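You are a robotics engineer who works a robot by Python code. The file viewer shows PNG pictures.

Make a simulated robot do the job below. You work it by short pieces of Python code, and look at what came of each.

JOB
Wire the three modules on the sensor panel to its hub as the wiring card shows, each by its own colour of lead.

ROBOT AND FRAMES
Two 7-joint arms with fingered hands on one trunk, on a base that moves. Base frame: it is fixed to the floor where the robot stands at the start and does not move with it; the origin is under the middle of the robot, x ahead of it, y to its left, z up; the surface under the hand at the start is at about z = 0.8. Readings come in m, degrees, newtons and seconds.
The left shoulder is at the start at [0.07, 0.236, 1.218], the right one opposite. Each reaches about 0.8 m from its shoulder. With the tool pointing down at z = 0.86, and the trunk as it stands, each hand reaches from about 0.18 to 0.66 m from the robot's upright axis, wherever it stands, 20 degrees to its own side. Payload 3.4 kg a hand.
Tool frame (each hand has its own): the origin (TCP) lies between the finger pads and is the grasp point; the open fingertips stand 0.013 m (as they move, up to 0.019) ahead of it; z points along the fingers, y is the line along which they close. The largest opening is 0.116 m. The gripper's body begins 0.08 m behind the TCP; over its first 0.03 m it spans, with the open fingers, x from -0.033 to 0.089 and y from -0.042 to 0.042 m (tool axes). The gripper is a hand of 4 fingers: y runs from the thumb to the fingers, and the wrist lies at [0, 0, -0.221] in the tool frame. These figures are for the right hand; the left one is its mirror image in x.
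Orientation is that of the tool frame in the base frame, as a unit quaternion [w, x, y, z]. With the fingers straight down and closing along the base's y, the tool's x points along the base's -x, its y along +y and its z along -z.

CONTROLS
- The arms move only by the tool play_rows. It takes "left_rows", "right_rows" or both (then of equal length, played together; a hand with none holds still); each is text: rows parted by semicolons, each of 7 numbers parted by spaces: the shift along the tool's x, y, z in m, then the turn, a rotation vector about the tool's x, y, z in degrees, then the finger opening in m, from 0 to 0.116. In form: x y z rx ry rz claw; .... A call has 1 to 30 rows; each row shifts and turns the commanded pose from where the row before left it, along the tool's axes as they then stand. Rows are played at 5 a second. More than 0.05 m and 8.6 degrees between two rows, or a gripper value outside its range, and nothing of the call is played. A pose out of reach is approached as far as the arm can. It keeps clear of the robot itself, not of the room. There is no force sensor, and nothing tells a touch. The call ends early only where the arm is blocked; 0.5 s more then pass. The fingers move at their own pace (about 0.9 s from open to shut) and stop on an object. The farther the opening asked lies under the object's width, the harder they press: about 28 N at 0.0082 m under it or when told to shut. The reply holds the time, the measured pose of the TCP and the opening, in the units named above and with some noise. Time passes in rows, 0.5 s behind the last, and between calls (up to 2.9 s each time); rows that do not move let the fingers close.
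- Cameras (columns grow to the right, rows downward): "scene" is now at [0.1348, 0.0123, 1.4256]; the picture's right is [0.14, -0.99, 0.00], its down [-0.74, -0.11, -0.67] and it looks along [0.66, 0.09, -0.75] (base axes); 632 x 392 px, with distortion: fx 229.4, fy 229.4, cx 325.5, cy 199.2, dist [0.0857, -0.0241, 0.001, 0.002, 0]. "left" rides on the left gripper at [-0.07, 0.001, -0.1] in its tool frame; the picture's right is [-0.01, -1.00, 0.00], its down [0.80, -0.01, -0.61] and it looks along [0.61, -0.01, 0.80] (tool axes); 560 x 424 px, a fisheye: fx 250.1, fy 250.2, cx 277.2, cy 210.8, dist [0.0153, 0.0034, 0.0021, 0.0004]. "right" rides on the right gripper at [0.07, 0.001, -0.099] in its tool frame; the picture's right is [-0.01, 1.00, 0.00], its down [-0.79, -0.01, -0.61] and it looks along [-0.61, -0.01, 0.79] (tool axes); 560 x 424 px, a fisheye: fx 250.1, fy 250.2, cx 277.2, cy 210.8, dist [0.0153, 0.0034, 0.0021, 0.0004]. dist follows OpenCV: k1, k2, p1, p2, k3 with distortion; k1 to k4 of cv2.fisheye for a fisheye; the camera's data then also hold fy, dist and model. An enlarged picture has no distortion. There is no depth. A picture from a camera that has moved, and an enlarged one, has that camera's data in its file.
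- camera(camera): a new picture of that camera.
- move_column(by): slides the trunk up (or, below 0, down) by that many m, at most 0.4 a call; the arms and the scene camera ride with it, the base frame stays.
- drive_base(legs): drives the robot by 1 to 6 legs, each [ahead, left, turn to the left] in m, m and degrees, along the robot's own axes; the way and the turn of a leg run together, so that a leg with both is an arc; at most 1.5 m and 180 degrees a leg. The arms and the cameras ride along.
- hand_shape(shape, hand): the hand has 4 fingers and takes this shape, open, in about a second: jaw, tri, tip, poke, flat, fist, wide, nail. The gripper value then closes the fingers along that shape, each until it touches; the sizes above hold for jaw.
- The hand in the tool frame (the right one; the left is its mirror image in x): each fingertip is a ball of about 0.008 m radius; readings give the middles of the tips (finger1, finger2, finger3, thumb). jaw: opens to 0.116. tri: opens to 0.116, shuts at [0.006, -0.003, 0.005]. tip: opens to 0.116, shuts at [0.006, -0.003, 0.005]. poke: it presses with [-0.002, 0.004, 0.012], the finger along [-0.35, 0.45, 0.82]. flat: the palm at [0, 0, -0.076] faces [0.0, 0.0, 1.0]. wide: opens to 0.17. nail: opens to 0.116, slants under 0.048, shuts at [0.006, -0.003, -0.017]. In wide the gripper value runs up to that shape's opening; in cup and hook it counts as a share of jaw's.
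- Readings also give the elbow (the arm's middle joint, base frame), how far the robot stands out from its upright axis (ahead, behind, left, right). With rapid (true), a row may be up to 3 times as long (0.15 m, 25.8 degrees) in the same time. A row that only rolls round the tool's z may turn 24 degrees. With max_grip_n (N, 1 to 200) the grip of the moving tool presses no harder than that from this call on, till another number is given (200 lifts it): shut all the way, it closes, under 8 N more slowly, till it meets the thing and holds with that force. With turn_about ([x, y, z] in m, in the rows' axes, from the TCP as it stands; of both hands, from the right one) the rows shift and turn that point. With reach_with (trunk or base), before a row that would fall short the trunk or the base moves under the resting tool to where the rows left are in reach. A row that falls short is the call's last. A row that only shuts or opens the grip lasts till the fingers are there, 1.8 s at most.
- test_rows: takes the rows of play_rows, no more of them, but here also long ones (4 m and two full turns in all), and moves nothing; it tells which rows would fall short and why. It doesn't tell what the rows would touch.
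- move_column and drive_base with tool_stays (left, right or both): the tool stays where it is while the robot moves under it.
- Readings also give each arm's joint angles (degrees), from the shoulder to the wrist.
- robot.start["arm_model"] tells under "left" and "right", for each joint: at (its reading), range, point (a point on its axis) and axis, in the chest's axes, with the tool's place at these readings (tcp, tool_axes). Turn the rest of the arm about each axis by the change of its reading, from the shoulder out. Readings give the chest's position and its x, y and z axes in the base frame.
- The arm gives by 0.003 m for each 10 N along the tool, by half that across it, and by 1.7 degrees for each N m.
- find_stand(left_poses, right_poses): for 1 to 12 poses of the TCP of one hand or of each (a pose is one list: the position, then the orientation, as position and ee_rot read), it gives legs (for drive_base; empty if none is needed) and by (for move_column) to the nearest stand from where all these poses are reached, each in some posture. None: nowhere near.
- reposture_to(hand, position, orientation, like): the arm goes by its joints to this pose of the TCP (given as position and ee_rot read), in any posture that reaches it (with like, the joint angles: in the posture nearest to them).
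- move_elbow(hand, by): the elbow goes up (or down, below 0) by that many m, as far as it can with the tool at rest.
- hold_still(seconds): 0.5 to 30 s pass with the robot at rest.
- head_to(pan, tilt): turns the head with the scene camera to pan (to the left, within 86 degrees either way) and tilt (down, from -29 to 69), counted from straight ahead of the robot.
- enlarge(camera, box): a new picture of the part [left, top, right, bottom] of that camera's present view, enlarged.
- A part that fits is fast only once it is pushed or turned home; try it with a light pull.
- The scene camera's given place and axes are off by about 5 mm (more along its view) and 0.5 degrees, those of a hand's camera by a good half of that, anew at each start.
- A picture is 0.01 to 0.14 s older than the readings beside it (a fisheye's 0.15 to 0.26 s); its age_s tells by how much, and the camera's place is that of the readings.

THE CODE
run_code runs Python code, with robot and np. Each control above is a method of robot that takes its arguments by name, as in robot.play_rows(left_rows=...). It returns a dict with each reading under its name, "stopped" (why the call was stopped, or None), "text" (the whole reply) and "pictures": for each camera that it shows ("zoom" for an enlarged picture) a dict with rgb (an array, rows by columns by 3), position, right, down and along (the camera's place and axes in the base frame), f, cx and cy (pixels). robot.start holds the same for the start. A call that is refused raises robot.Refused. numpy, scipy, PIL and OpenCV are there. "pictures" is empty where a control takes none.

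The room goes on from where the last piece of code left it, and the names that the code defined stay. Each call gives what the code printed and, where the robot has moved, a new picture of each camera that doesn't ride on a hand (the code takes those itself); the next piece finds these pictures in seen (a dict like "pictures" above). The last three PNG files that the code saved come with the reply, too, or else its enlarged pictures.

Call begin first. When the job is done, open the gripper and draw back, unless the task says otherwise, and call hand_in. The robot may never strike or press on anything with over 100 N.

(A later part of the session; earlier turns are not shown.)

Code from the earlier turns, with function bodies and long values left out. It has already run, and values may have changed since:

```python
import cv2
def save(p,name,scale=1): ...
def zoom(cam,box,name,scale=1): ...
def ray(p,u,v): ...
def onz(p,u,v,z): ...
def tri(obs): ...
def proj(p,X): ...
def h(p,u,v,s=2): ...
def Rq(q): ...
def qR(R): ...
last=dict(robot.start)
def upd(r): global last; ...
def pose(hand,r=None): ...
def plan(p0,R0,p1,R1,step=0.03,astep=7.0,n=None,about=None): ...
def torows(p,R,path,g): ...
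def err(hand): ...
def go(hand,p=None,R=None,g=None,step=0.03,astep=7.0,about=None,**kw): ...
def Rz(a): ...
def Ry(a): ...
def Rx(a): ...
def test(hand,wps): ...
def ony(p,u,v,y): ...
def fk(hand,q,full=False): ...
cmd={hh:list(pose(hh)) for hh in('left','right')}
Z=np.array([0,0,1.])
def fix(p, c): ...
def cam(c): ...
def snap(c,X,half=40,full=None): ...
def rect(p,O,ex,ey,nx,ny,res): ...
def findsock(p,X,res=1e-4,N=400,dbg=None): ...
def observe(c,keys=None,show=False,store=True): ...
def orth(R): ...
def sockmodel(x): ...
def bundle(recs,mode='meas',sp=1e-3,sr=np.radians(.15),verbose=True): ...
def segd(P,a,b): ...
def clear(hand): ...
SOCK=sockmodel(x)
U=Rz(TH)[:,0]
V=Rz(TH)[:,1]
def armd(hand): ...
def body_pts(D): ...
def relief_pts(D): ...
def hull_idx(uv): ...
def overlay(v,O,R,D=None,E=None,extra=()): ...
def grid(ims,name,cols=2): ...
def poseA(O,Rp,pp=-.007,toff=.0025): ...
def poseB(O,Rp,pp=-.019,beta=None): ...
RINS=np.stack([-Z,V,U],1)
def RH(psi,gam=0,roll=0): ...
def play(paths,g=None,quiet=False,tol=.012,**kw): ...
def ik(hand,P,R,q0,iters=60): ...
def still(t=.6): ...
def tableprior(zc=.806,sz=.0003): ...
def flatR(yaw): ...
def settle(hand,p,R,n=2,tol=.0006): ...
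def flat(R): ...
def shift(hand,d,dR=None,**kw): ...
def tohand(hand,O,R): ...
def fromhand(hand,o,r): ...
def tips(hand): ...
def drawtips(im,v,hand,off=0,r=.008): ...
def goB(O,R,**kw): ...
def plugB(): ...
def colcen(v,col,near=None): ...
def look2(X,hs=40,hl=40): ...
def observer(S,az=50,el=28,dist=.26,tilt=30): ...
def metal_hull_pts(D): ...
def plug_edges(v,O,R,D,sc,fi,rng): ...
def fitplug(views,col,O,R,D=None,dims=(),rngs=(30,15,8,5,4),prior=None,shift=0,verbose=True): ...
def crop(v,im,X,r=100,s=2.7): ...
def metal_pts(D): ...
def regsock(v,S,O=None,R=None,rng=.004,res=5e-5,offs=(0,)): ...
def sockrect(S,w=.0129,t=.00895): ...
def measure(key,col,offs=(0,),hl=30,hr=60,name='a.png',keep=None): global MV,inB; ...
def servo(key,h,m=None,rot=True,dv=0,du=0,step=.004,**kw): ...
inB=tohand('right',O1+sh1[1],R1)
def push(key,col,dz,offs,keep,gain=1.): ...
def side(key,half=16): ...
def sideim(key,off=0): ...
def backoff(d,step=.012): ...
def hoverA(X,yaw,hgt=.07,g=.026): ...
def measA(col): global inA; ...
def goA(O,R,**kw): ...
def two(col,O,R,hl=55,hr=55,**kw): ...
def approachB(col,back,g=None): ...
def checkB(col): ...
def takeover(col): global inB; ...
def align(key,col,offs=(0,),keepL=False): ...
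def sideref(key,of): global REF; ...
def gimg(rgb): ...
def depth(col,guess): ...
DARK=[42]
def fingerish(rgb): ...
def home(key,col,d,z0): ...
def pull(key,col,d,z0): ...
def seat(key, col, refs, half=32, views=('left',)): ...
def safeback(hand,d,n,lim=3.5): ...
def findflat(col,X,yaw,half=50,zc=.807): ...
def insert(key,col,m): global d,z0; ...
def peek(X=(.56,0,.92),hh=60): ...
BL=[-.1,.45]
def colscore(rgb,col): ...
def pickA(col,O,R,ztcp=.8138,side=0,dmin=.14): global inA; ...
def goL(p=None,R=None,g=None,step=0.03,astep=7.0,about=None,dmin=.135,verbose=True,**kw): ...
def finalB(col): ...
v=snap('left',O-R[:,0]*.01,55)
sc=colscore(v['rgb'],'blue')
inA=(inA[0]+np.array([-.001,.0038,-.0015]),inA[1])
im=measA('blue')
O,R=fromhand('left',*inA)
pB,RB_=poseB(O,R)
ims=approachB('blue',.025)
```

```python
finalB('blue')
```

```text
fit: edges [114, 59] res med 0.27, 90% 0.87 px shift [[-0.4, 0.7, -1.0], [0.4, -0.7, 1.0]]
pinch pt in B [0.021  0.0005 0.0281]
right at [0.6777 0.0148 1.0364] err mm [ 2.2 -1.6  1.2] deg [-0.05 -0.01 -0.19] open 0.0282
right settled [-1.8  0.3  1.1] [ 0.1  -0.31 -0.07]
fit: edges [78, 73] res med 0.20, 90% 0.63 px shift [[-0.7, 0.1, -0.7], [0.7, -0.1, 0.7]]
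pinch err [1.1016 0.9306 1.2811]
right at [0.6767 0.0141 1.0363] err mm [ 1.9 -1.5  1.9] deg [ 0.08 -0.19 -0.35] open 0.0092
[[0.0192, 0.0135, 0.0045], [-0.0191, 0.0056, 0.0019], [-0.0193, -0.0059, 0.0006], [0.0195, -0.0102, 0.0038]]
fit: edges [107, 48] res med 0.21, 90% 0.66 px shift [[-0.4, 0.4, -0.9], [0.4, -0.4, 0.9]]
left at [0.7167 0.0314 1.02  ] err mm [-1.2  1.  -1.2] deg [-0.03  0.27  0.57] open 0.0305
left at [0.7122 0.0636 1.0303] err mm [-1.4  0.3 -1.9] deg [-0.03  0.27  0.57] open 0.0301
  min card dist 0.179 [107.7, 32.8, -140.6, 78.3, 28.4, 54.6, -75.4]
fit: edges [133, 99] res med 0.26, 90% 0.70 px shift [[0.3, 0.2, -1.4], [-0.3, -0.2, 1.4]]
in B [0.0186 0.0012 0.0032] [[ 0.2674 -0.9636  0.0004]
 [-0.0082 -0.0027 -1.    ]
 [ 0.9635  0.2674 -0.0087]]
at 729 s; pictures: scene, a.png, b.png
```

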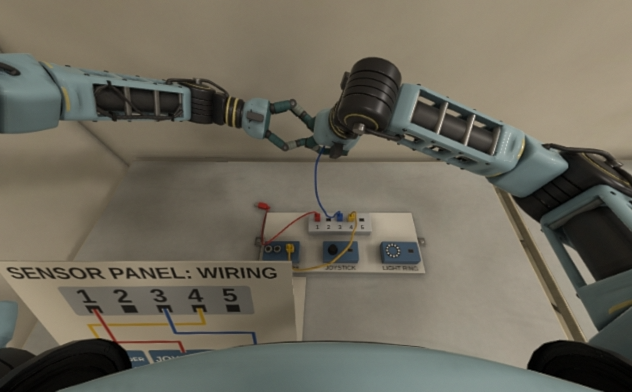

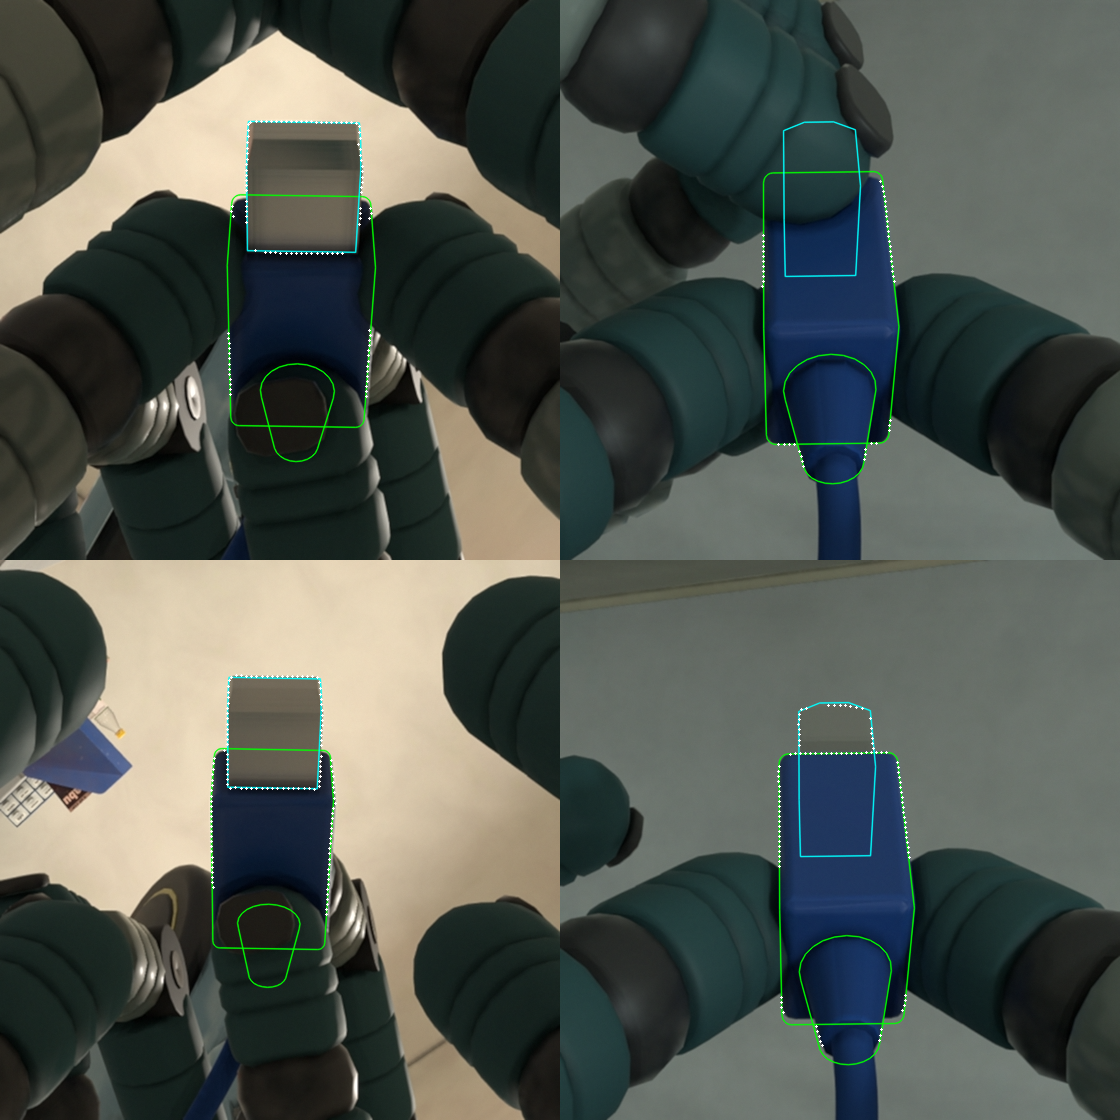

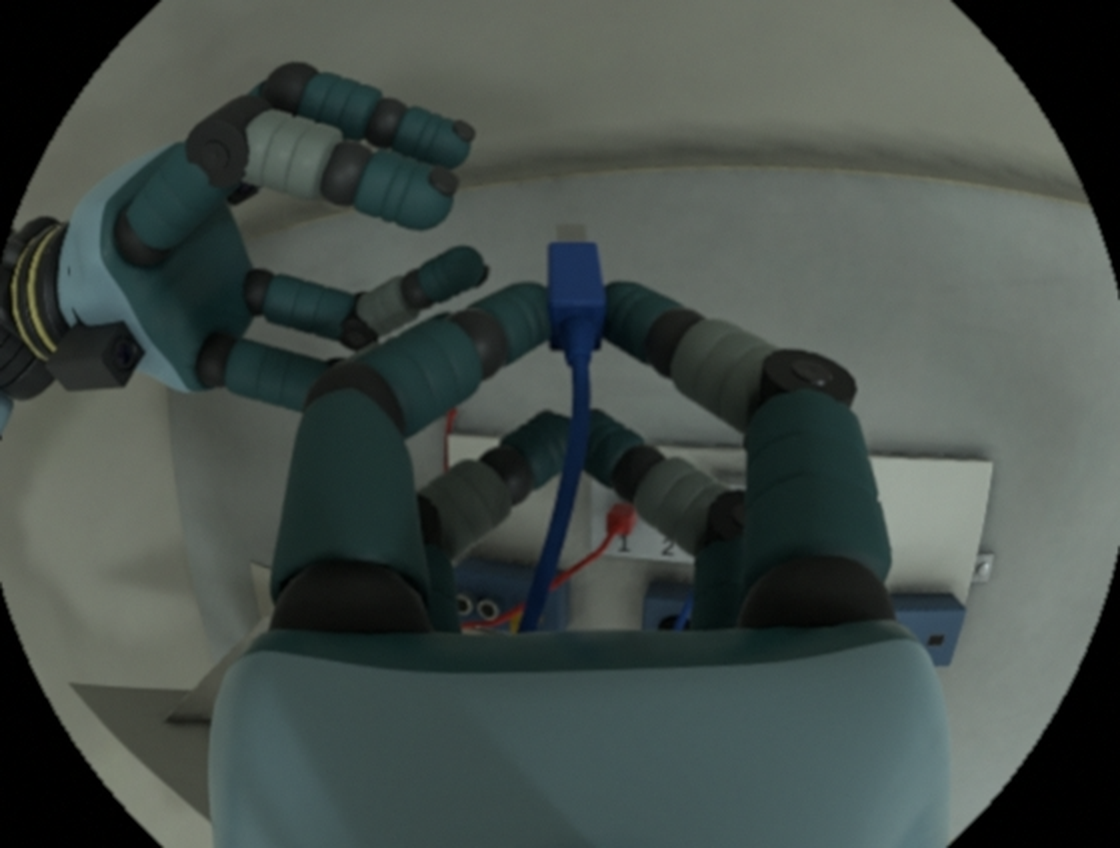

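```python
goL(cmd['left'][0]-cmd['left'][1][:,2]*.07+[0,0,.02])
S=SOCK['ring']
goB(np.array([.67,-.08,.99]),RINS,step=.015);still()
i1=peek(np.array([.58,-.08,.92]),80)
goB(np.array([.58,-.19,.96]),RINS,step=.015);still()
grid([i1,peek(np.array([.58,-.08,.92]),80),cam('left')['rgb'],cam('right')['rgb']],'a.png')
for az,el,dist,tilt in [(28,30,.25,22),(40,28,.3,22),(45,28,.33,22),(50,28,.33,22),(50,28,.33,30),(55,28,.35,30),(40,30,.3,10),(45,30,.3,5),(50,30,.3,0),(45,30,.35,10)]:
    p_,R_=observer(S,az,el,dist,tilt);print(az,el,dist,tilt,p_.round(3),test('left',[(p_,R_)])[:150])
```

```text
left at [0.7022 0.1324 1.0738] err mm [-2.7  3.2 -0.5] deg [0.01 0.19 0.64] open 0.0301
  min card dist 0.179 [107.3, 46.7, -129.7, 78.5, 9.3, 60.8, -62.3]
right at [ 0.6697 -0.0653  1.0188] err mm [ 0.7 -2.3  1.7] deg [ 0.01 -0.19  0.1 ] open 0.0084
right at [ 0.5811 -0.1746  0.9874] err mm [ 2.1 -1.6  0.3] deg [ 0.02 -0.37  0.23] open 0.0083
28 30 0.25 22 [ 0.62  -0.157  0.901] every row is in reach
left fingertips at the last pose, as now bent (base frame): [[0.62, -0.129, 0.889], [0.591, -0.149, 0.903], [0.618, -0.186, 0.90
40 28 0.3 22 [ 0.637 -0.103  0.917] every row is in reach
left fingertips at the last pose, as now bent (base frame): [[0.63, -0.076, 0.905], [0.607, -0.102, 0.919], [0.641, -0.133, 0.91
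45 28 0.33 22 [ 0.642 -0.073  0.931] every row is in reach
left fingertips at the last pose, as now bent (base frame): [[0.633, -0.046, 0.919], [0.612, -0.074, 0.933], [0.649, -0.102, 0.9
50 28 0.33 22 [ 0.629 -0.064  0.931] every row is in reach
left fingertips at the last pose, as now bent (base frame): [[0.617, -0.038, 0.919], [0.599, -0.067, 0.933], [0.638, -0.092, 0.9
50 28 0.33 30 [ 0.624 -0.07   0.946] every row is in reach
left fingertips at the last pose, as now bent (base frame): [[0.612, -0.046, 0.932], [0.594, -0.074, 0.951], [0.633, -0.098, 0.9
55 28 0.35 30 [ 0.619 -0.047  0.955] every row is in reach
left fingertips at the last pose, as now bent (base frame): [[0.604, -0.024, 0.941], [0.589, -0.053, 0.96], [0.63, -0.074, 0.96]
40 30 0.3 10 [ 0.644 -0.095  0.906] every row is in reach
left fingertips at the last pose, as now bent (base frame): [[0.639, -0.066, 0.898], [0.614, -0.094, 0.904], [0.648, -0.125, 0.9
45 30 0.3 5 [ 0.638 -0.079  0.899] every row is in reach
left fingertips at the last pose, as now bent (base frame): [[0.63, -0.05, 0.892], [0.607, -0.08, 0.895], [0.644, -0.108, 0.895]
50 30 0.3 0 [ 0.629 -0.063  0.893] every row is in reach
left fingertips at the last pose, as now bent (base frame): [[0.62, -0.034, 0.887], [0.599, -0.066, 0.887], [0.638, -0.091, 0.88
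45 30 0.35 10 [ 0.659 -0.051  0.931] every row is in reach
left fingertips at the last pose, as now bent (base frame): [[0.651, -0.022, 0.923], [0.629, -0.052, 0.929], [0.665, -0.08, 0.92
at 737 s; pictures: scene, a.png
```

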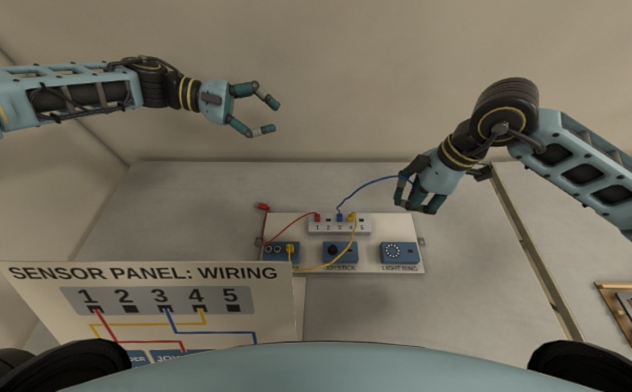

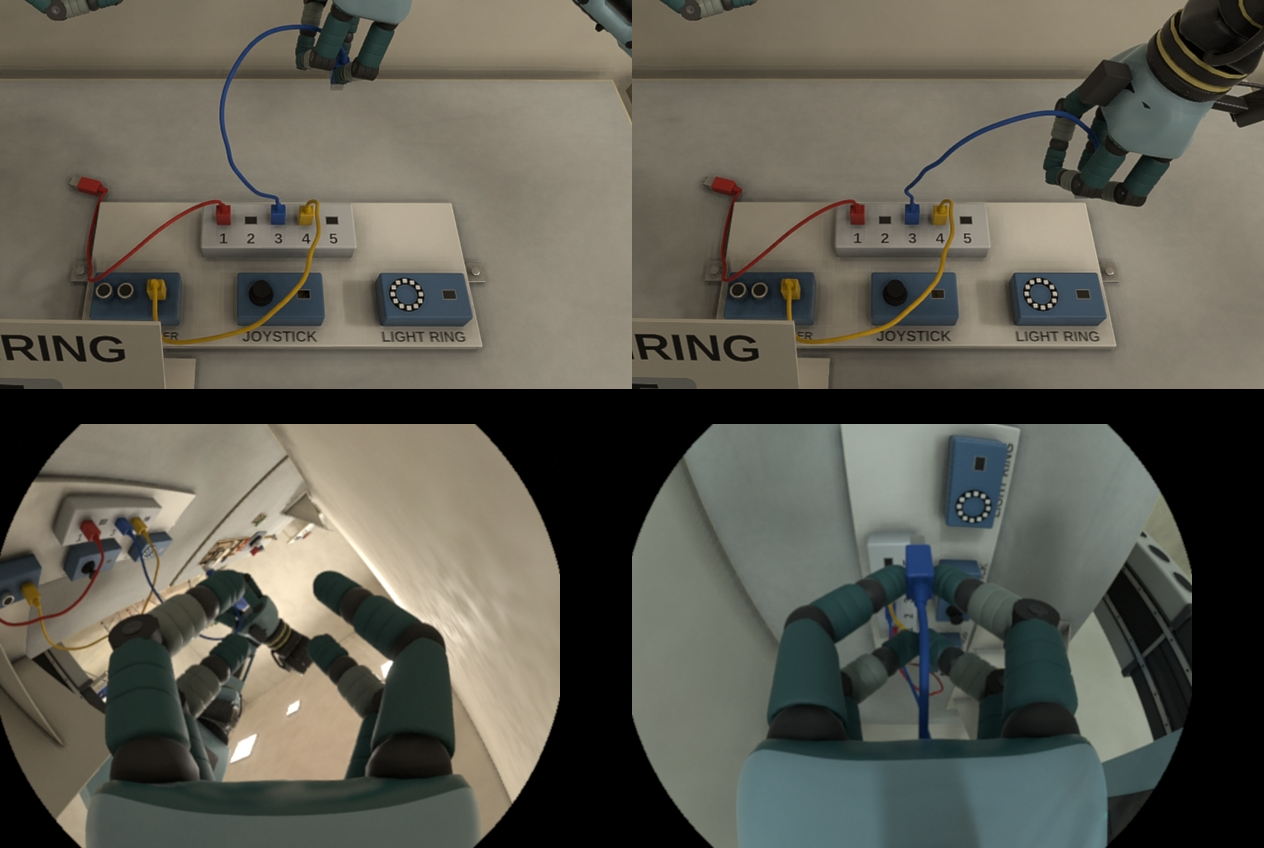

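```python
goB(S+Z*.05,RINS,step=.015);goB(S+Z*.028,RINS,step=.008);still()
pO,RO=observer(S,az=24,el=28,dist=.275,tilt=24);print(pO,test('left',[(pO,RO)])[:60])
goL(np.array([.74,.0,1.03]),RO,g=.06,step=.02,dmin=.15)
goL(pO+np.array([.06,.02,.06]),RO,step=.02,dmin=.15);still();clear('left')
grid([peek(np.array([.58,-.12,.92]),80),cam('left')['rgb'],cam('right')['rgb']],'a.png')
```

```text
right at [ 0.5278 -0.2079  0.9176] err mm [ 2.  -2.3 -2.2] deg [ 0.01 -0.21  0.26] open 0.0083
right at [ 0.5269 -0.207   0.897 ] err mm [ 1.1 -1.4 -0.8] deg [-0.16 -0.21  0.17] open 0.0083
[ 0.6448 -0.1508  0.9089] left hand would fall short: row 1 (row 1: joint 2 at its end
Traceback (most recent call last):
  File "code109", line 3, in <module>
    goL(np.array([.74,.0,1.03]),RO,g=.06,step=.02,dmin=.15)
    ~~~^^^^^^^^^^^^^^^^^^^^^^^^^^^^^^^^^^^^^^^^^^^^^^^^^^^^
  File "code88", line 5, in goL
    if not t.startswith('every row'): raise RuntimeError(t)
                                      ^^^^^^^^^^^^^^^^^^^^^
RuntimeError: left hand would fall short: row 9, 10 (row 9: the arm is stretched; short by 0.013 m and 6.0 degrees; no clear posture reaches the last pose from here; it does with the base 0.1 m ahead and 0.0 to the left; it does with the tool turned by [-23.0, -14.0, 12.0] degrees about the base axes; with reach_with the robot looks for a place from which the rows are in reach)
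left fingertips at the last pose, as now bent (base frame): [[0.74, 0.029, 1.017], [0.711, 0.011, 1.033], [0.735, -0.029, 1.033], [0.764, -0.011, 1.019]]
at 740 s; pictures: scene
```

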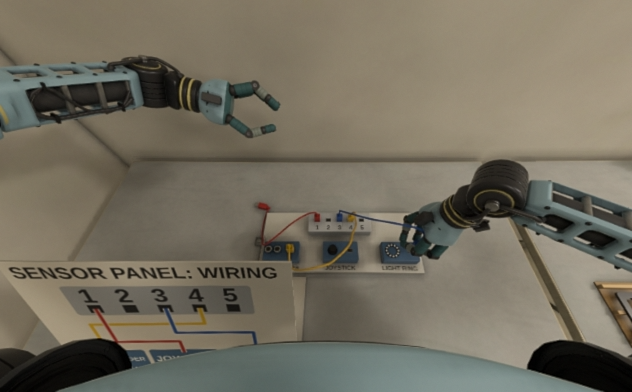

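```python
print(last['chest position'],last['left_joint angles'])
for az,el,dist,tilt in [(30,28,.28,22),(35,28,.3,25),(35,28,.3,35),(40,28,.3,35),(40,28,.33,35),(45,28,.33,40),(45,25,.35,40),(50,25,.36,40),(35,25,.3,20),(38,25,.32,25)]:
    p_,R_=observer(S,az,el,dist,tilt);mid=np.array([.69,.03,1.0]);print(az,el,dist,tilt,p_.round(3),(p_-R_[:,2]*.221).round(3),test('left',[(mid,R_),(p_+[.02,.02,.02],R_),(p_,R_)]).split('\n')[0][:130])
```

```text
[0.1806, -0.0575, 1.2145] [106.8, 46.3, -129.6, 78.0, 9.5, 61.0, -62.7]
30 28 0.28 22 [ 0.642 -0.135  0.908] [ 0.708 -0.085  1.113] every row is in reach
35 28 0.3 25 [ 0.644 -0.115  0.923] [ 0.714 -0.053  1.123] every row is in reach
35 28 0.3 35 [ 0.638 -0.122  0.942] [ 0.732 -0.036  1.123] every row is in reach
40 28 0.3 35 [ 0.629 -0.112  0.942] [ 0.715 -0.019  1.123] every row is in reach
40 28 0.33 35 [ 0.647 -0.093  0.956] [0.732 0.    1.137] every row is in reach
45 28 0.33 40 [ 0.633 -0.085  0.966] [0.72  0.027 1.135] every row is in reach
45 25 0.35 40 [ 0.649 -0.065  0.959] [0.735 0.048 1.128] every row is in reach
50 25 0.36 40 [ 0.639 -0.047  0.963] [0.716 0.072 1.133] every row is in reach
35 25 0.3 20 [ 0.654 -0.107  0.899] [ 0.71  -0.056  1.107] every row is in reach
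38 25 0.32 25 [ 0.656 -0.092  0.917] [ 0.722 -0.025  1.117] every row is in reach
at 740 s; pictures: scene
```

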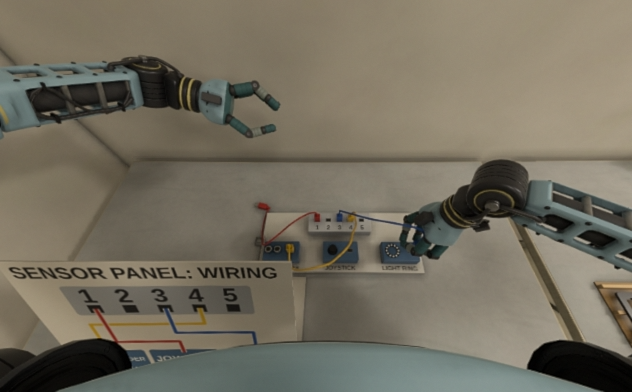

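```python
pO,RO=observer(S,az=35,el=26,dist=.31,tilt=25);print(pO)
goL(np.array([.69,.03,1.0]),RO,g=.05,step=.02,dmin=.15)
goL(pO+np.array([.015,.025,.025]),RO,step=.015,dmin=.15);still();clear('left')
grid([peek(np.array([.58,-.12,.92]),80),cam('left')['rgb'],cam('right')['rgb'],snap('left',S+Z*.015,35)['rgb']],'a.png')
```

```text
[ 0.6546 -0.1062  0.9176]
left at [0.6886 0.0321 1.0007] err mm [-1.4  2.1  0.7] deg [0.08 0.09 0.43] open 0.0497
  min card dist 0.181 [104.5, 4.4, -126.7, 50.7, -31.4, 82.9, -23.0]
left at [ 0.67   -0.0827  0.9436] err mm [ 0.4 -1.5  1. ] deg [0.14 0.23 0.4 ] open 0.0497
  min card dist 0.157 [92.1, -11.1, -119.8, 38.5, -39.2, 79.1, -15.4]
left card dist: upper 0.158 fore 0.188 hand 0.272 elbow [0.489 0.141 1.223] q [92.3, -10.9, -119.8, 39.0, -39.2, 78.8, -15.3]
at 749 s; pictures: scene, a.png
```

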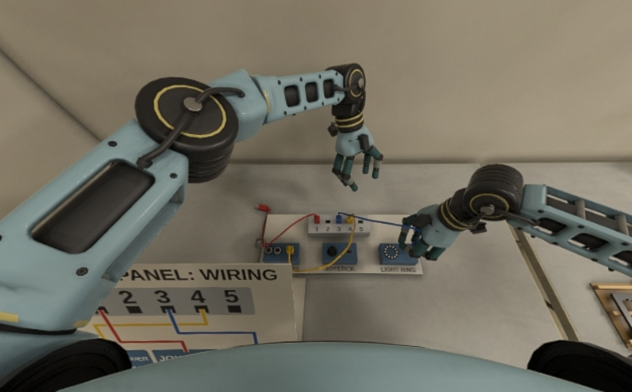

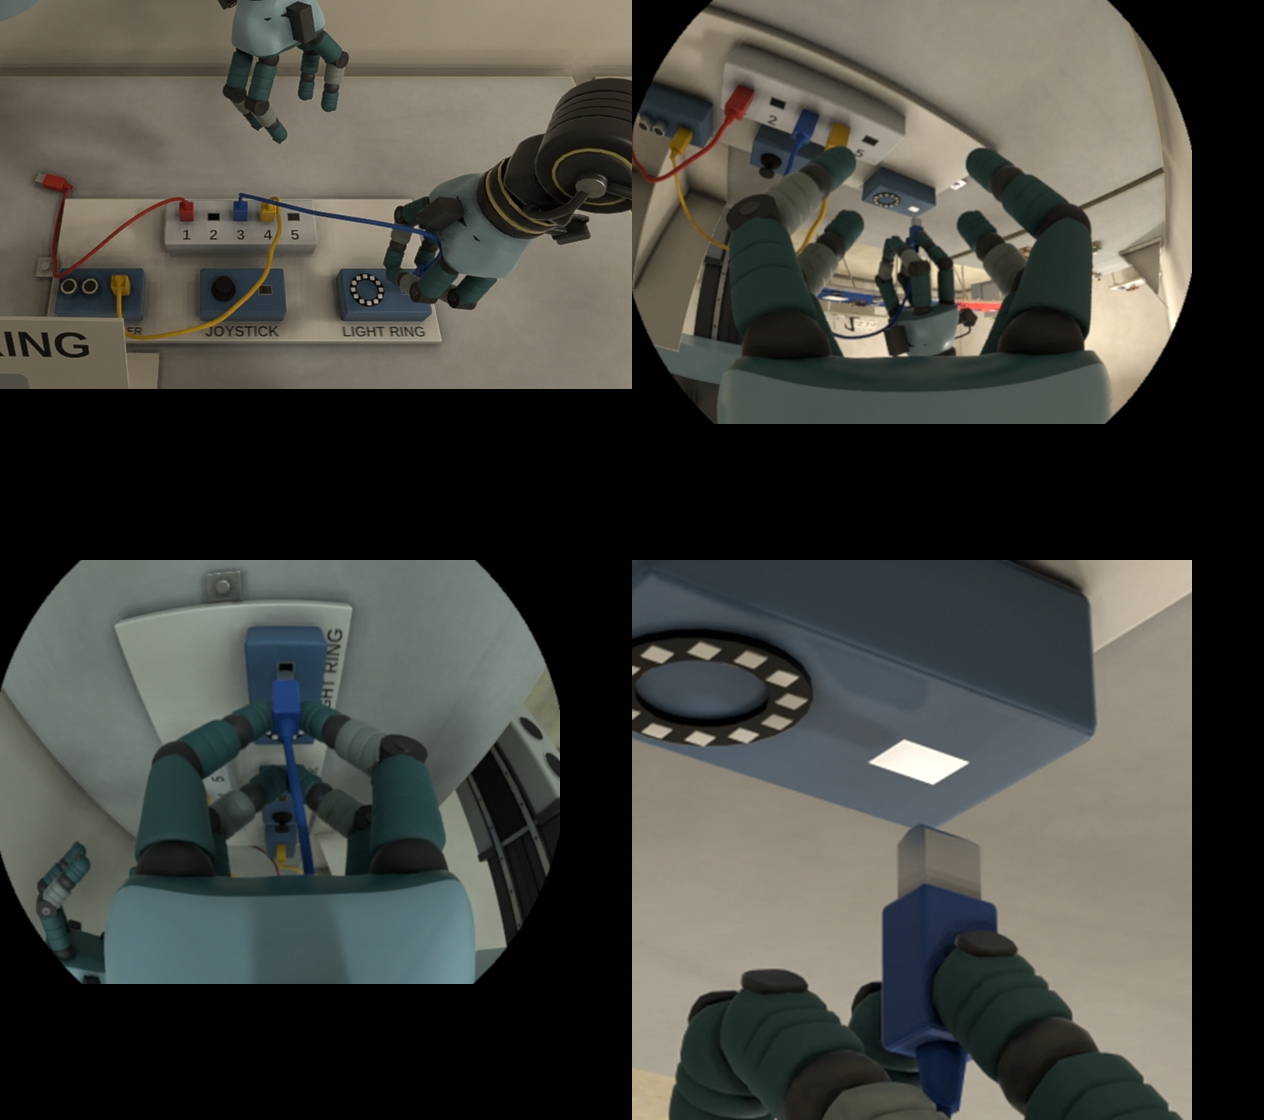

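```python
goL(pO,RO,step=.01,dmin=.14);still(.8);clear('left')
O,R=fromhand('right',*inB);X=O-R[:,0]*.004
vs=[snap('left',X,30),snap('right',X,60)];ims=[]
for v in vs:
    f=cv2.GaussianBlur(v['rgb'].astype(np.float32),(0,0),1);s_=(f[...,2]-f[...,1])/(f[...,2]+10);s2=(f[...,2]-f[...,0])/(f[...,2]+10)
    for nm,P in (('plug',O-R[:,0]*.006-V*.006),('mod',S-V*.014),('mod2',S+U*.012),('mod3',S+V*.014)):
        u_,v_=proj(v,P)[0].astype(int)
        if 0<=u_<560 and 0<=v_<560: print(nm,f[v_,u_].round(),s_[v_,u_].round(2),s2[v_,u_].round(2))
    ims+=[overlay(v,O,R,extra=[sockrect(S)]),cv2.applyColorMap(np.clip(s_*400,0,255).astype(np.uint8),cv2.COLORMAP_JET)[...,::-1]]
grid(ims,'a.png')
```

```text
left at [ 0.6548 -0.106   0.9186] err mm [0.2 0.2 1. ] deg [0.14 0.23 0.4 ] open 0.0497
  min card dist 0.144 [90.2, -13.5, -120.2, 39.3, -40.0, 75.9, -13.2]
left card dist: upper 0.144 fore 0.171 hand 0.266 elbow [0.485 0.128 1.206] q [90.2, -13.6, -120.2, 39.2, -40.0, 75.9, -13.2]
plug [31. 29. 25.] -0.12 -0.19
mod [ 93. 101. 108.] 0.06 0.12
mod2 [85. 92. 98.] 0.06 0.13
mod3 [76. 81. 85.] 0.04 0.1
plug [ 35.  66. 121.] 0.42 0.66
mod [41. 65. 83.] 0.2 0.45
mod2 [39. 59. 76.] 0.19 0.42
mod3 [ 35.  66. 122.] 0.42 0.66
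at 752 s; pictures: scene, a.png
```

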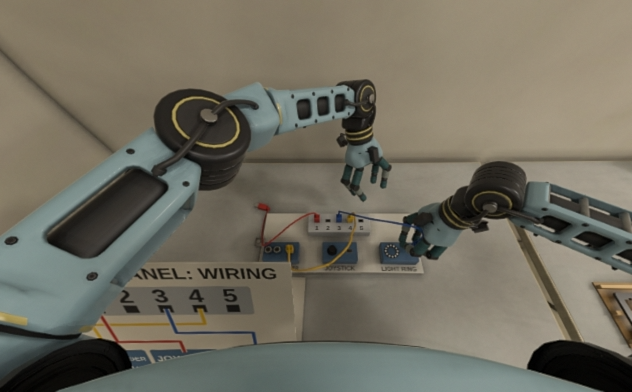

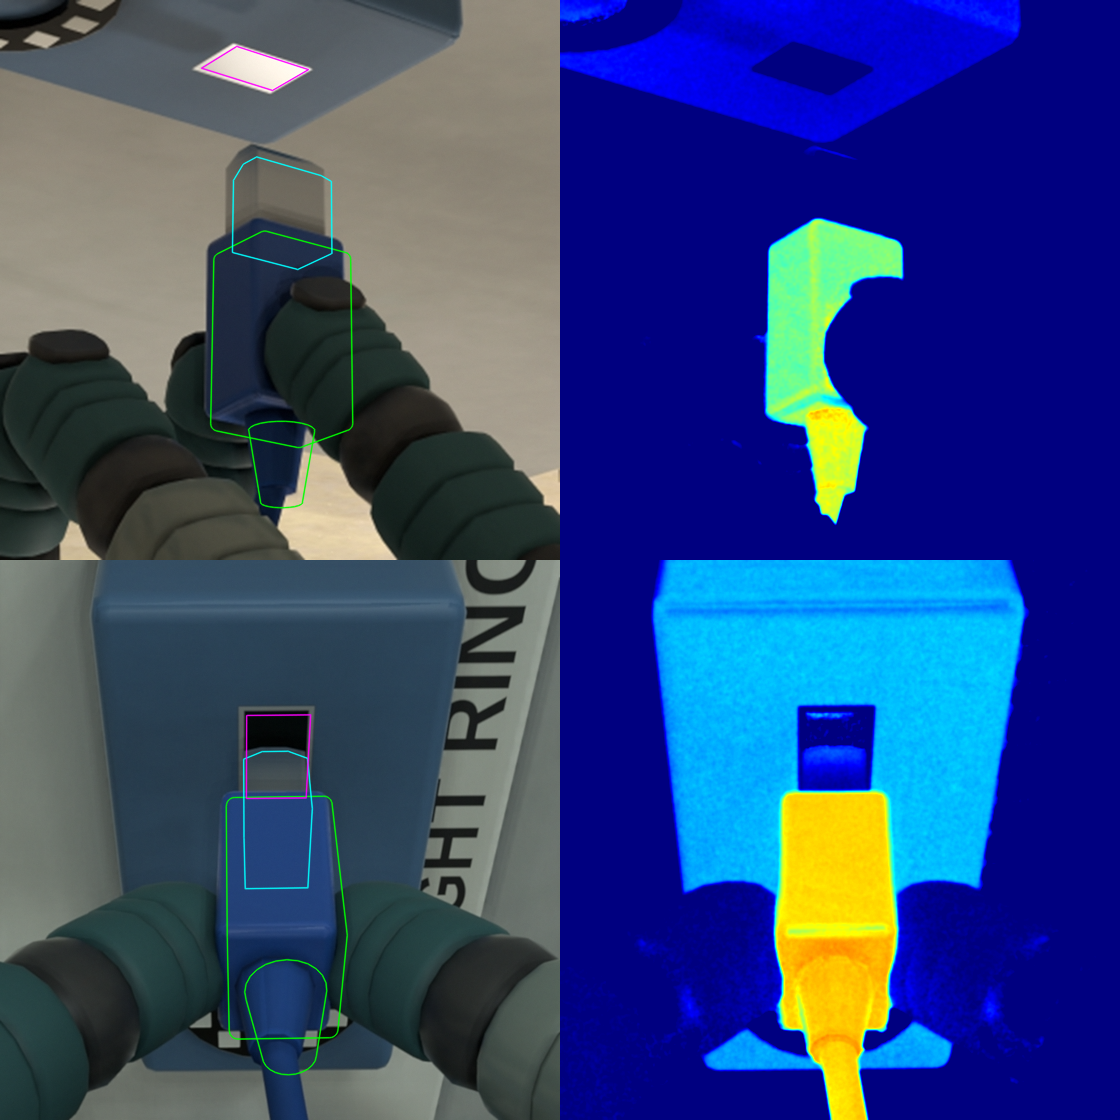

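```python
BL[:]=[.17,.2]
m=measure('ring','blue',offs=(0,));ofL=m['of'][0]
```

```text
fit: edges [110, 83] res med 0.34, 90% 0.87 px shift [[0.0, -0.0, -0.0], [-0.0, 0.0, 0.0]]
cam offs [[-0.25, 0.3], [0.3, -0.55]] TIP uvz mm [ 0.69 -3.55 13.83] ang uvz [-0.32  1.5   0.46]
at 752 s; pictures: a.png
```

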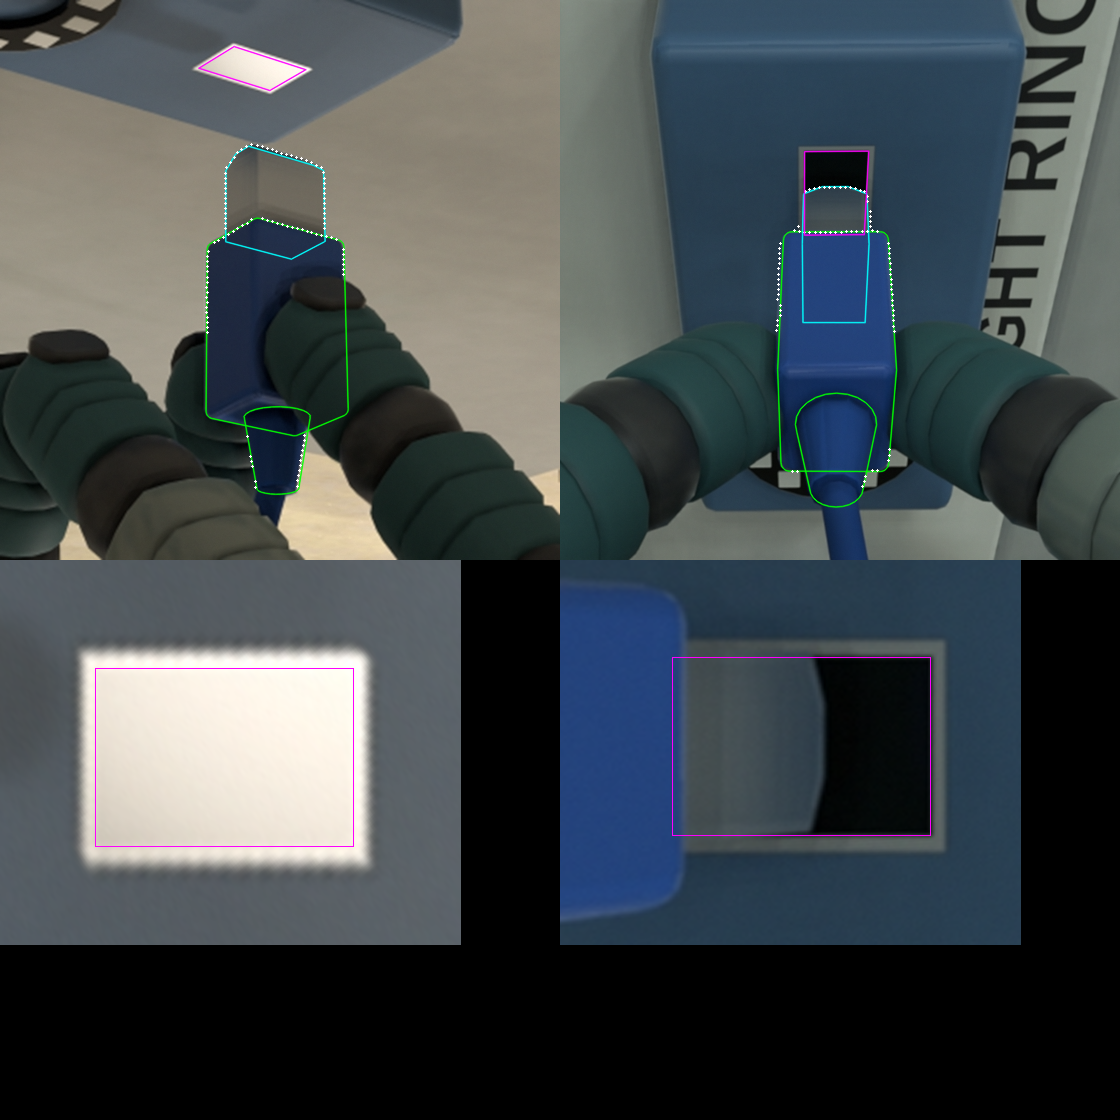

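```python
m=align('ring','blue',offs=(0,))
```

```text
right at [ 0.5255 -0.205   0.8904] err mm [ 1.7 -2.5  1.3] deg [-0.26  0.    0.21] open 0.0078
fit: edges [100, 78] res med 0.26, 90% 0.88 px shift [[-0.0, -0.0, -0.1], [0.0, 0.0, 0.1]]
cam offs [[-0.3, 0.25], [-0.05, 0.2]] TIP uvz mm [0.64 1.26 5.51] ang uvz [-0.11 -0.26 -0.09]
right at [ 0.5243 -0.205   0.8872] err mm [ 1.  -1.2  1.1] deg [-0.26 -0.02  0.37] open 0.0078
fit: edges [97, 84] res med 0.31, 90% 0.91 px shift [[-0.0, 0.0, -0.1], [0.0, -0.0, 0.1]]
cam offs [[-0.25, 0.25], [0.2, -0.1]] TIP uvz mm [-0.33  0.17  3.42] ang uvz [ 0.21 -0.25 -0.21]
right at [ 0.5257 -0.2082  0.8849] err mm [ 2.1 -4.2  0.8] deg [-0.26 -0.02  0.37] open 0.0078
fit: edges [89, 91] res med 0.31, 90% 0.93 px shift [[-0.0, -0.0, -0.0], [0.0, 0.0, 0.0]]
cam offs [[-0.3, 0.25], [-0.05, -0.35]] TIP uvz mm [ 0.92 -0.36  0.69] ang uvz [ 0.3  -0.13 -0.11]
right at [ 0.5253 -0.2067  0.8854] err mm [ 2.6 -3.   0.8] deg [-0.26  0.    0.21] open 0.0078
fit: edges [93, 92] res med 0.35, 90% 0.95 px shift [[-0.0, 0.0, -0.0], [0.0, -0.0, 0.0]]
cam offs [[-0.4, 0.15], [-0.45, -0.85]] TIP uvz mm [-0.06 -0.21  1.43] ang uvz [ 0.1  -0.01  0.17]
at 758 s; pictures: scene, a.png
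```

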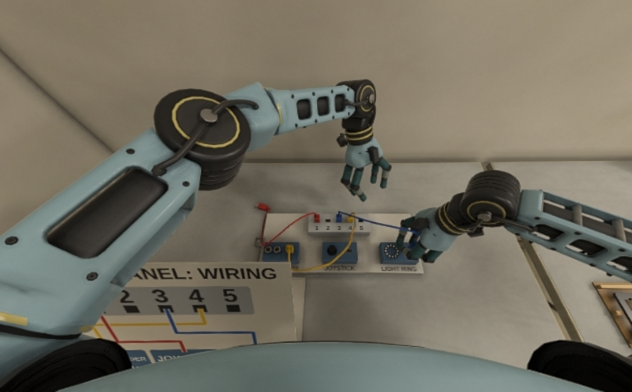

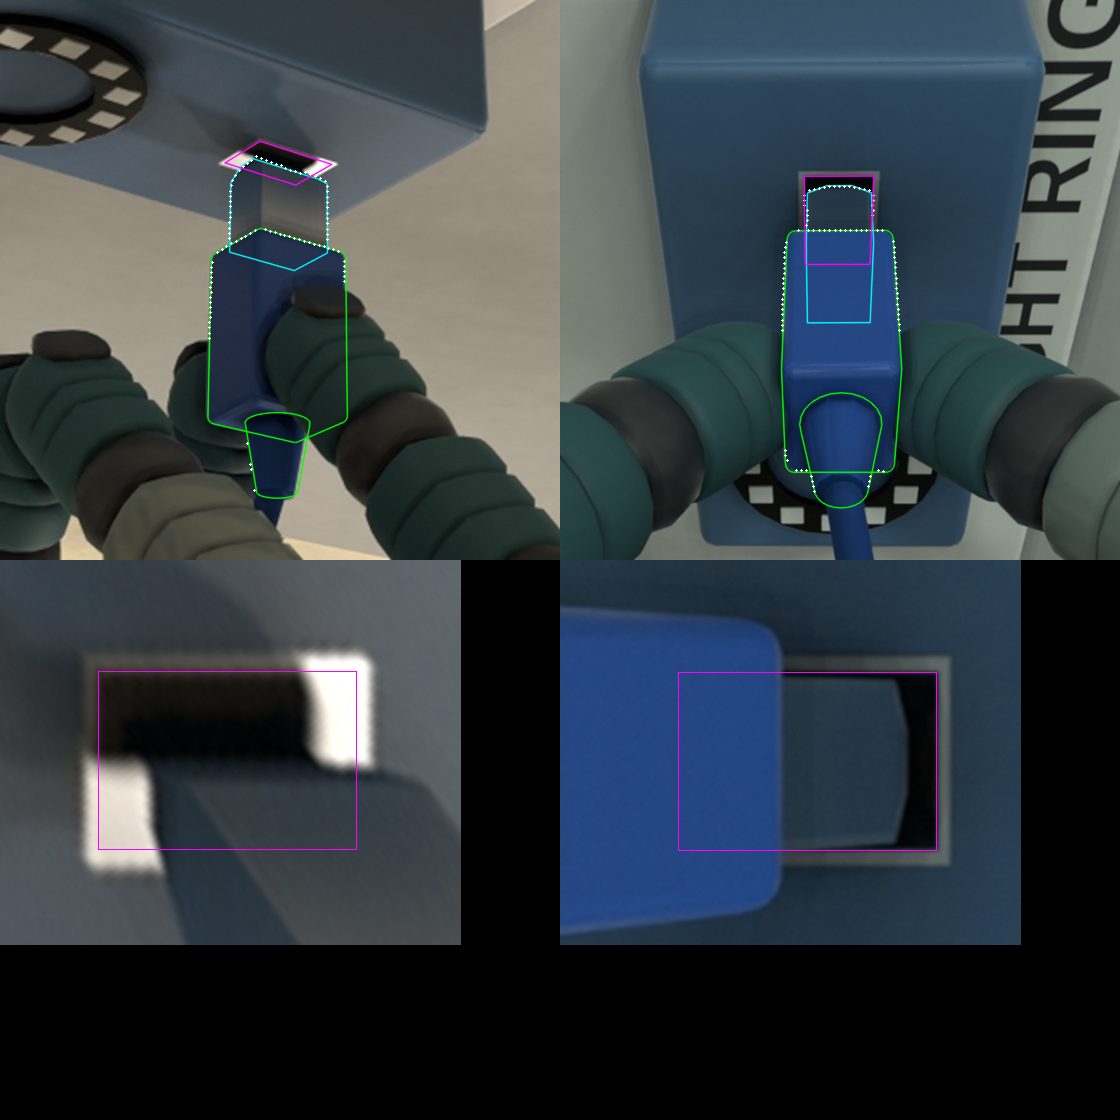

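```python
insert('ring','blue',m)
```

```text
right at [ 0.525  -0.2047  0.8815] err mm [ 2.3 -1.1  1.8] deg [-0.26 -0.02  0.37] open 0.0078
depth 2.76 uv [-0.45  0.67] ang [-1.6 -0.9 -0.2] n 64 imshift 1 0 cmdz 0.8797
right at [ 0.5247 -0.206   0.876 ] err mm [ 2.  -2.4  0.8] deg [-0.42 -0.03  0.37] open 0.0082
depth 6.70 uv [-0.18  0.26] ang [-0.6 -0.3 -0.2] n 65 imshift 2 -1 cmdz 0.8752
depth 8.08 uv [-0.21  0.3 ] ang [-1.1 -0.4 -0.1] n 67 imshift 3 -2 cmdz 0.8722
   tips [0.0182, 0.0118, 0.0042] [0.0192, -0.0114, 0.0041]
depth 8.67 uv [-0.35  0.53] ang [-1.4 -0.6 -0.1] n 59 imshift 4 -2 cmdz 0.8692
   tips [0.0182, 0.0118, 0.0042] [0.0195, -0.0109, 0.004]
depth 12.61 uv [-0.25  0.39] ang [-0.9 -0.5 -0.1] n 59 imshift 3 -2 cmdz 0.8662
   tips [0.0182, 0.0118, 0.0042] [0.0177, -0.0113, 0.0041]
depth 12.79 uv [-0.17  0.27] ang [-0.6 -0.3 -0.1] n 54 imshift 5 -3 cmdz 0.8637
   tips [0.0182, 0.0118, 0.0042] [0.0178, -0.0103, 0.0046]
right at [ 0.5255 -0.2043  0.8713] err mm [ 2.8 -0.7 -1.9] deg [ 0.15  0.01 -0.28] open 0.0085
depth 12.69 uv [-0.22  0.34] ang [-1.2 -0.6 -0.1] n 62 imshift -5 -1 cmdz 0.8732
at 771 s; pictures: scene, a.png
```

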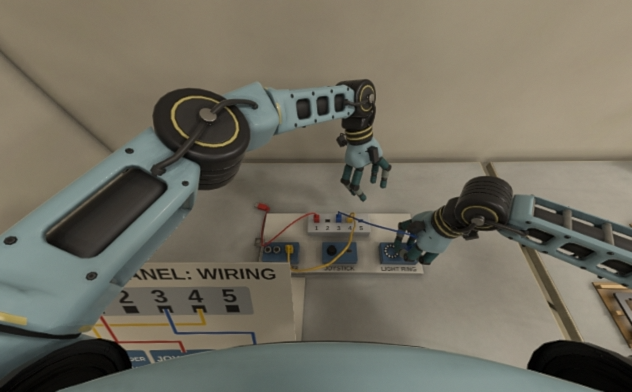

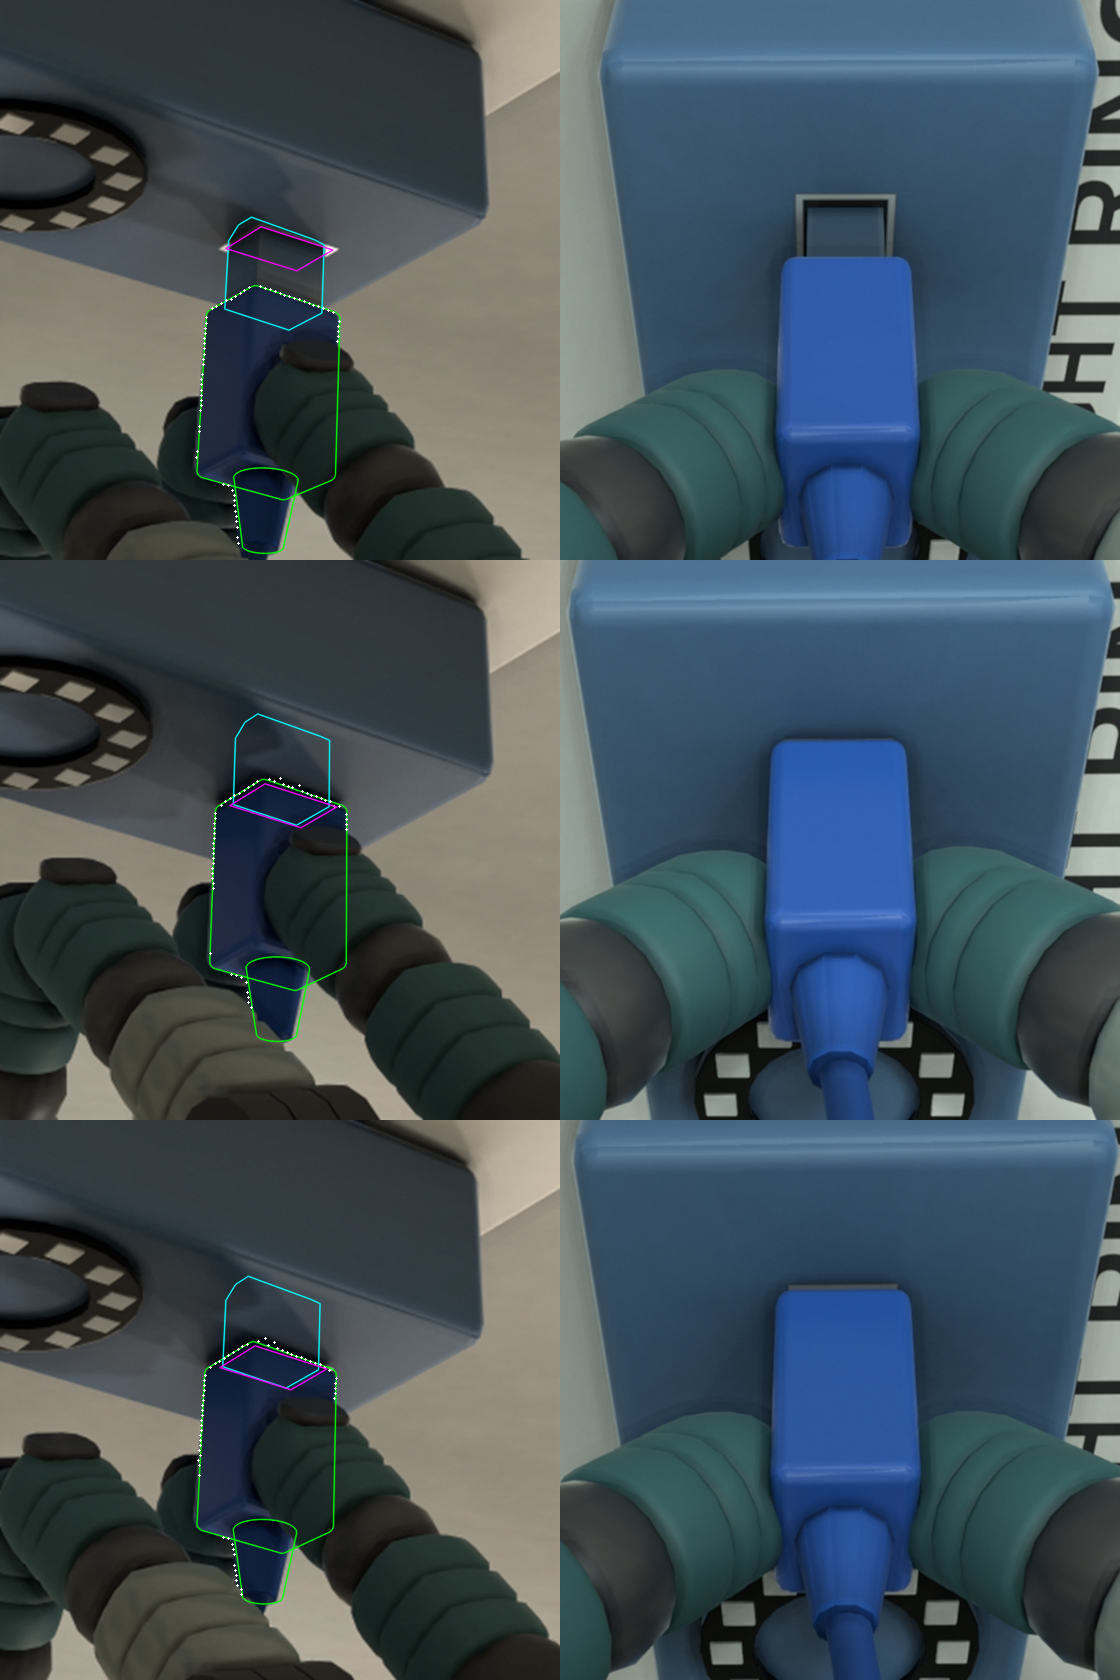

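```python
shift('right',-Z*.007,step=.0015);shift('right',Z*.004,step=.0015);go('right',g=.04);still(.5)
safeback('right',-cmd['right'][1][:,2]*.04,4,lim=4);still(.5)
DARK[0]=0;d,im,_=depth('blue',.0125);DARK[0]=42
grid([cam('left')['rgb'],cam('right')['rgb'],peek(S+Z*.05+V*.05,60),im],'a.png')
```

```text
right at [ 0.5249 -0.2052  0.8692] err mm [ 2.2 -1.6  3. ] deg [-0.09 -0.1  -0.13] open 0.0084
right at [ 0.526  -0.2041  0.8706] err mm [ 3.3 -0.5  0.4] deg [ 0.07 -0.07 -0.29] open 0.0084
right at [ 0.5237 -0.2048  0.8711] err mm [ 1.  -1.2  0.9] deg [ 0.06  0.09 -0.27] open 0.0407
moved, lag [0.4 1.1 0.2]
depth 12.82 uv [-0.29  0.23] ang [-1.7 -1.2  0. ] n 105 imshift 0 0 cmdz 0.9087
at 779 s; pictures: scene, a.png
```

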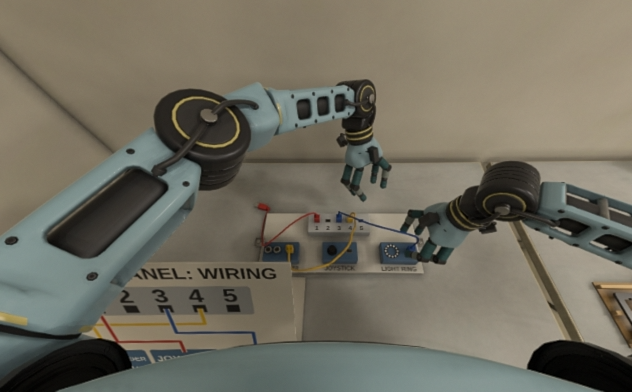

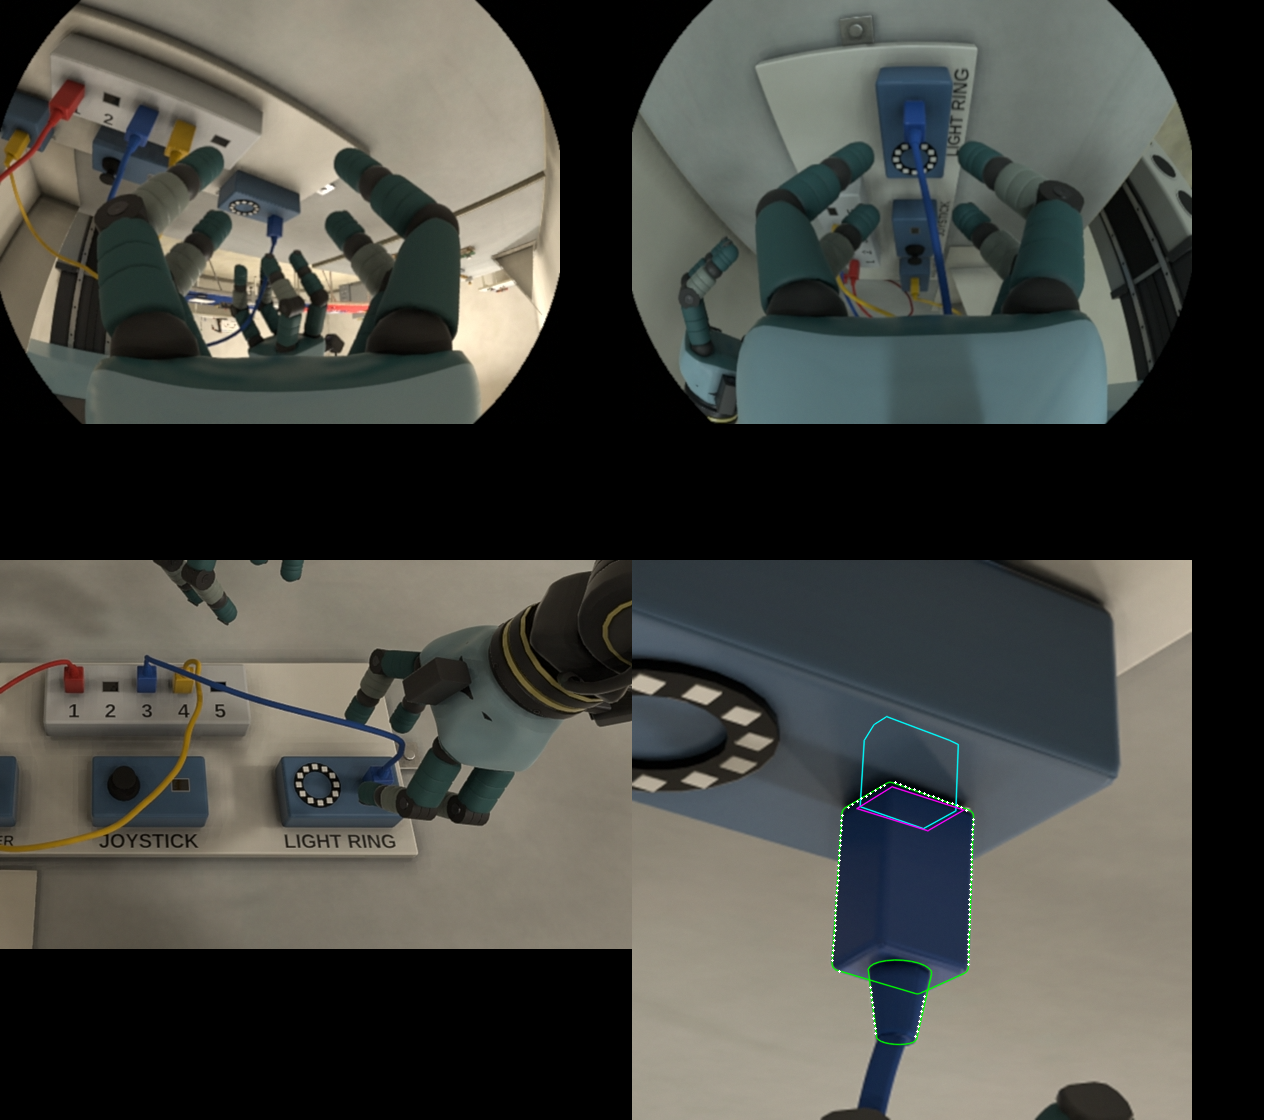

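```python
safeback('right',-V*.05+Z*.025,5,lim=4);safeback('right',-V*.02+Z*.06,4,lim=4)
goL(pO+np.array([.02,.03,.03]),RO,step=.015,dmin=.14)
goL(np.array([.70,.03,1.0]),RO,step=.02,dmin=.15);still()
PL,PR,PS=cam('left'),cam('right'),cam('scene')
grid([PL['rgb'],PR['rgb'],peek(SOCK['3']+Z*.03,85)],'a.png')
```

```text
moved, lag [ 1.2  0.8 -0.4]
moved, lag [-0.9 -2.3  0.7]
left at [ 0.6759 -0.0757  0.9484] err mm [1.3 0.5 0.8] deg [0.18 0.13 0.41] open 0.0497
  min card dist 0.152 [92.7, -10.6, -118.8, 37.4, -39.6, 80.7, -16.0]
left at [0.6981 0.0297 1.0018] err mm [-1.9 -0.3  1.8] deg [0.22 0.26 0.27] open 0.0497
  min card dist 0.162 [99.5, 4.2, -117.4, 45.0, -40.6, 87.4, -21.7]
at 791 s; pictures: scene, a.png
```

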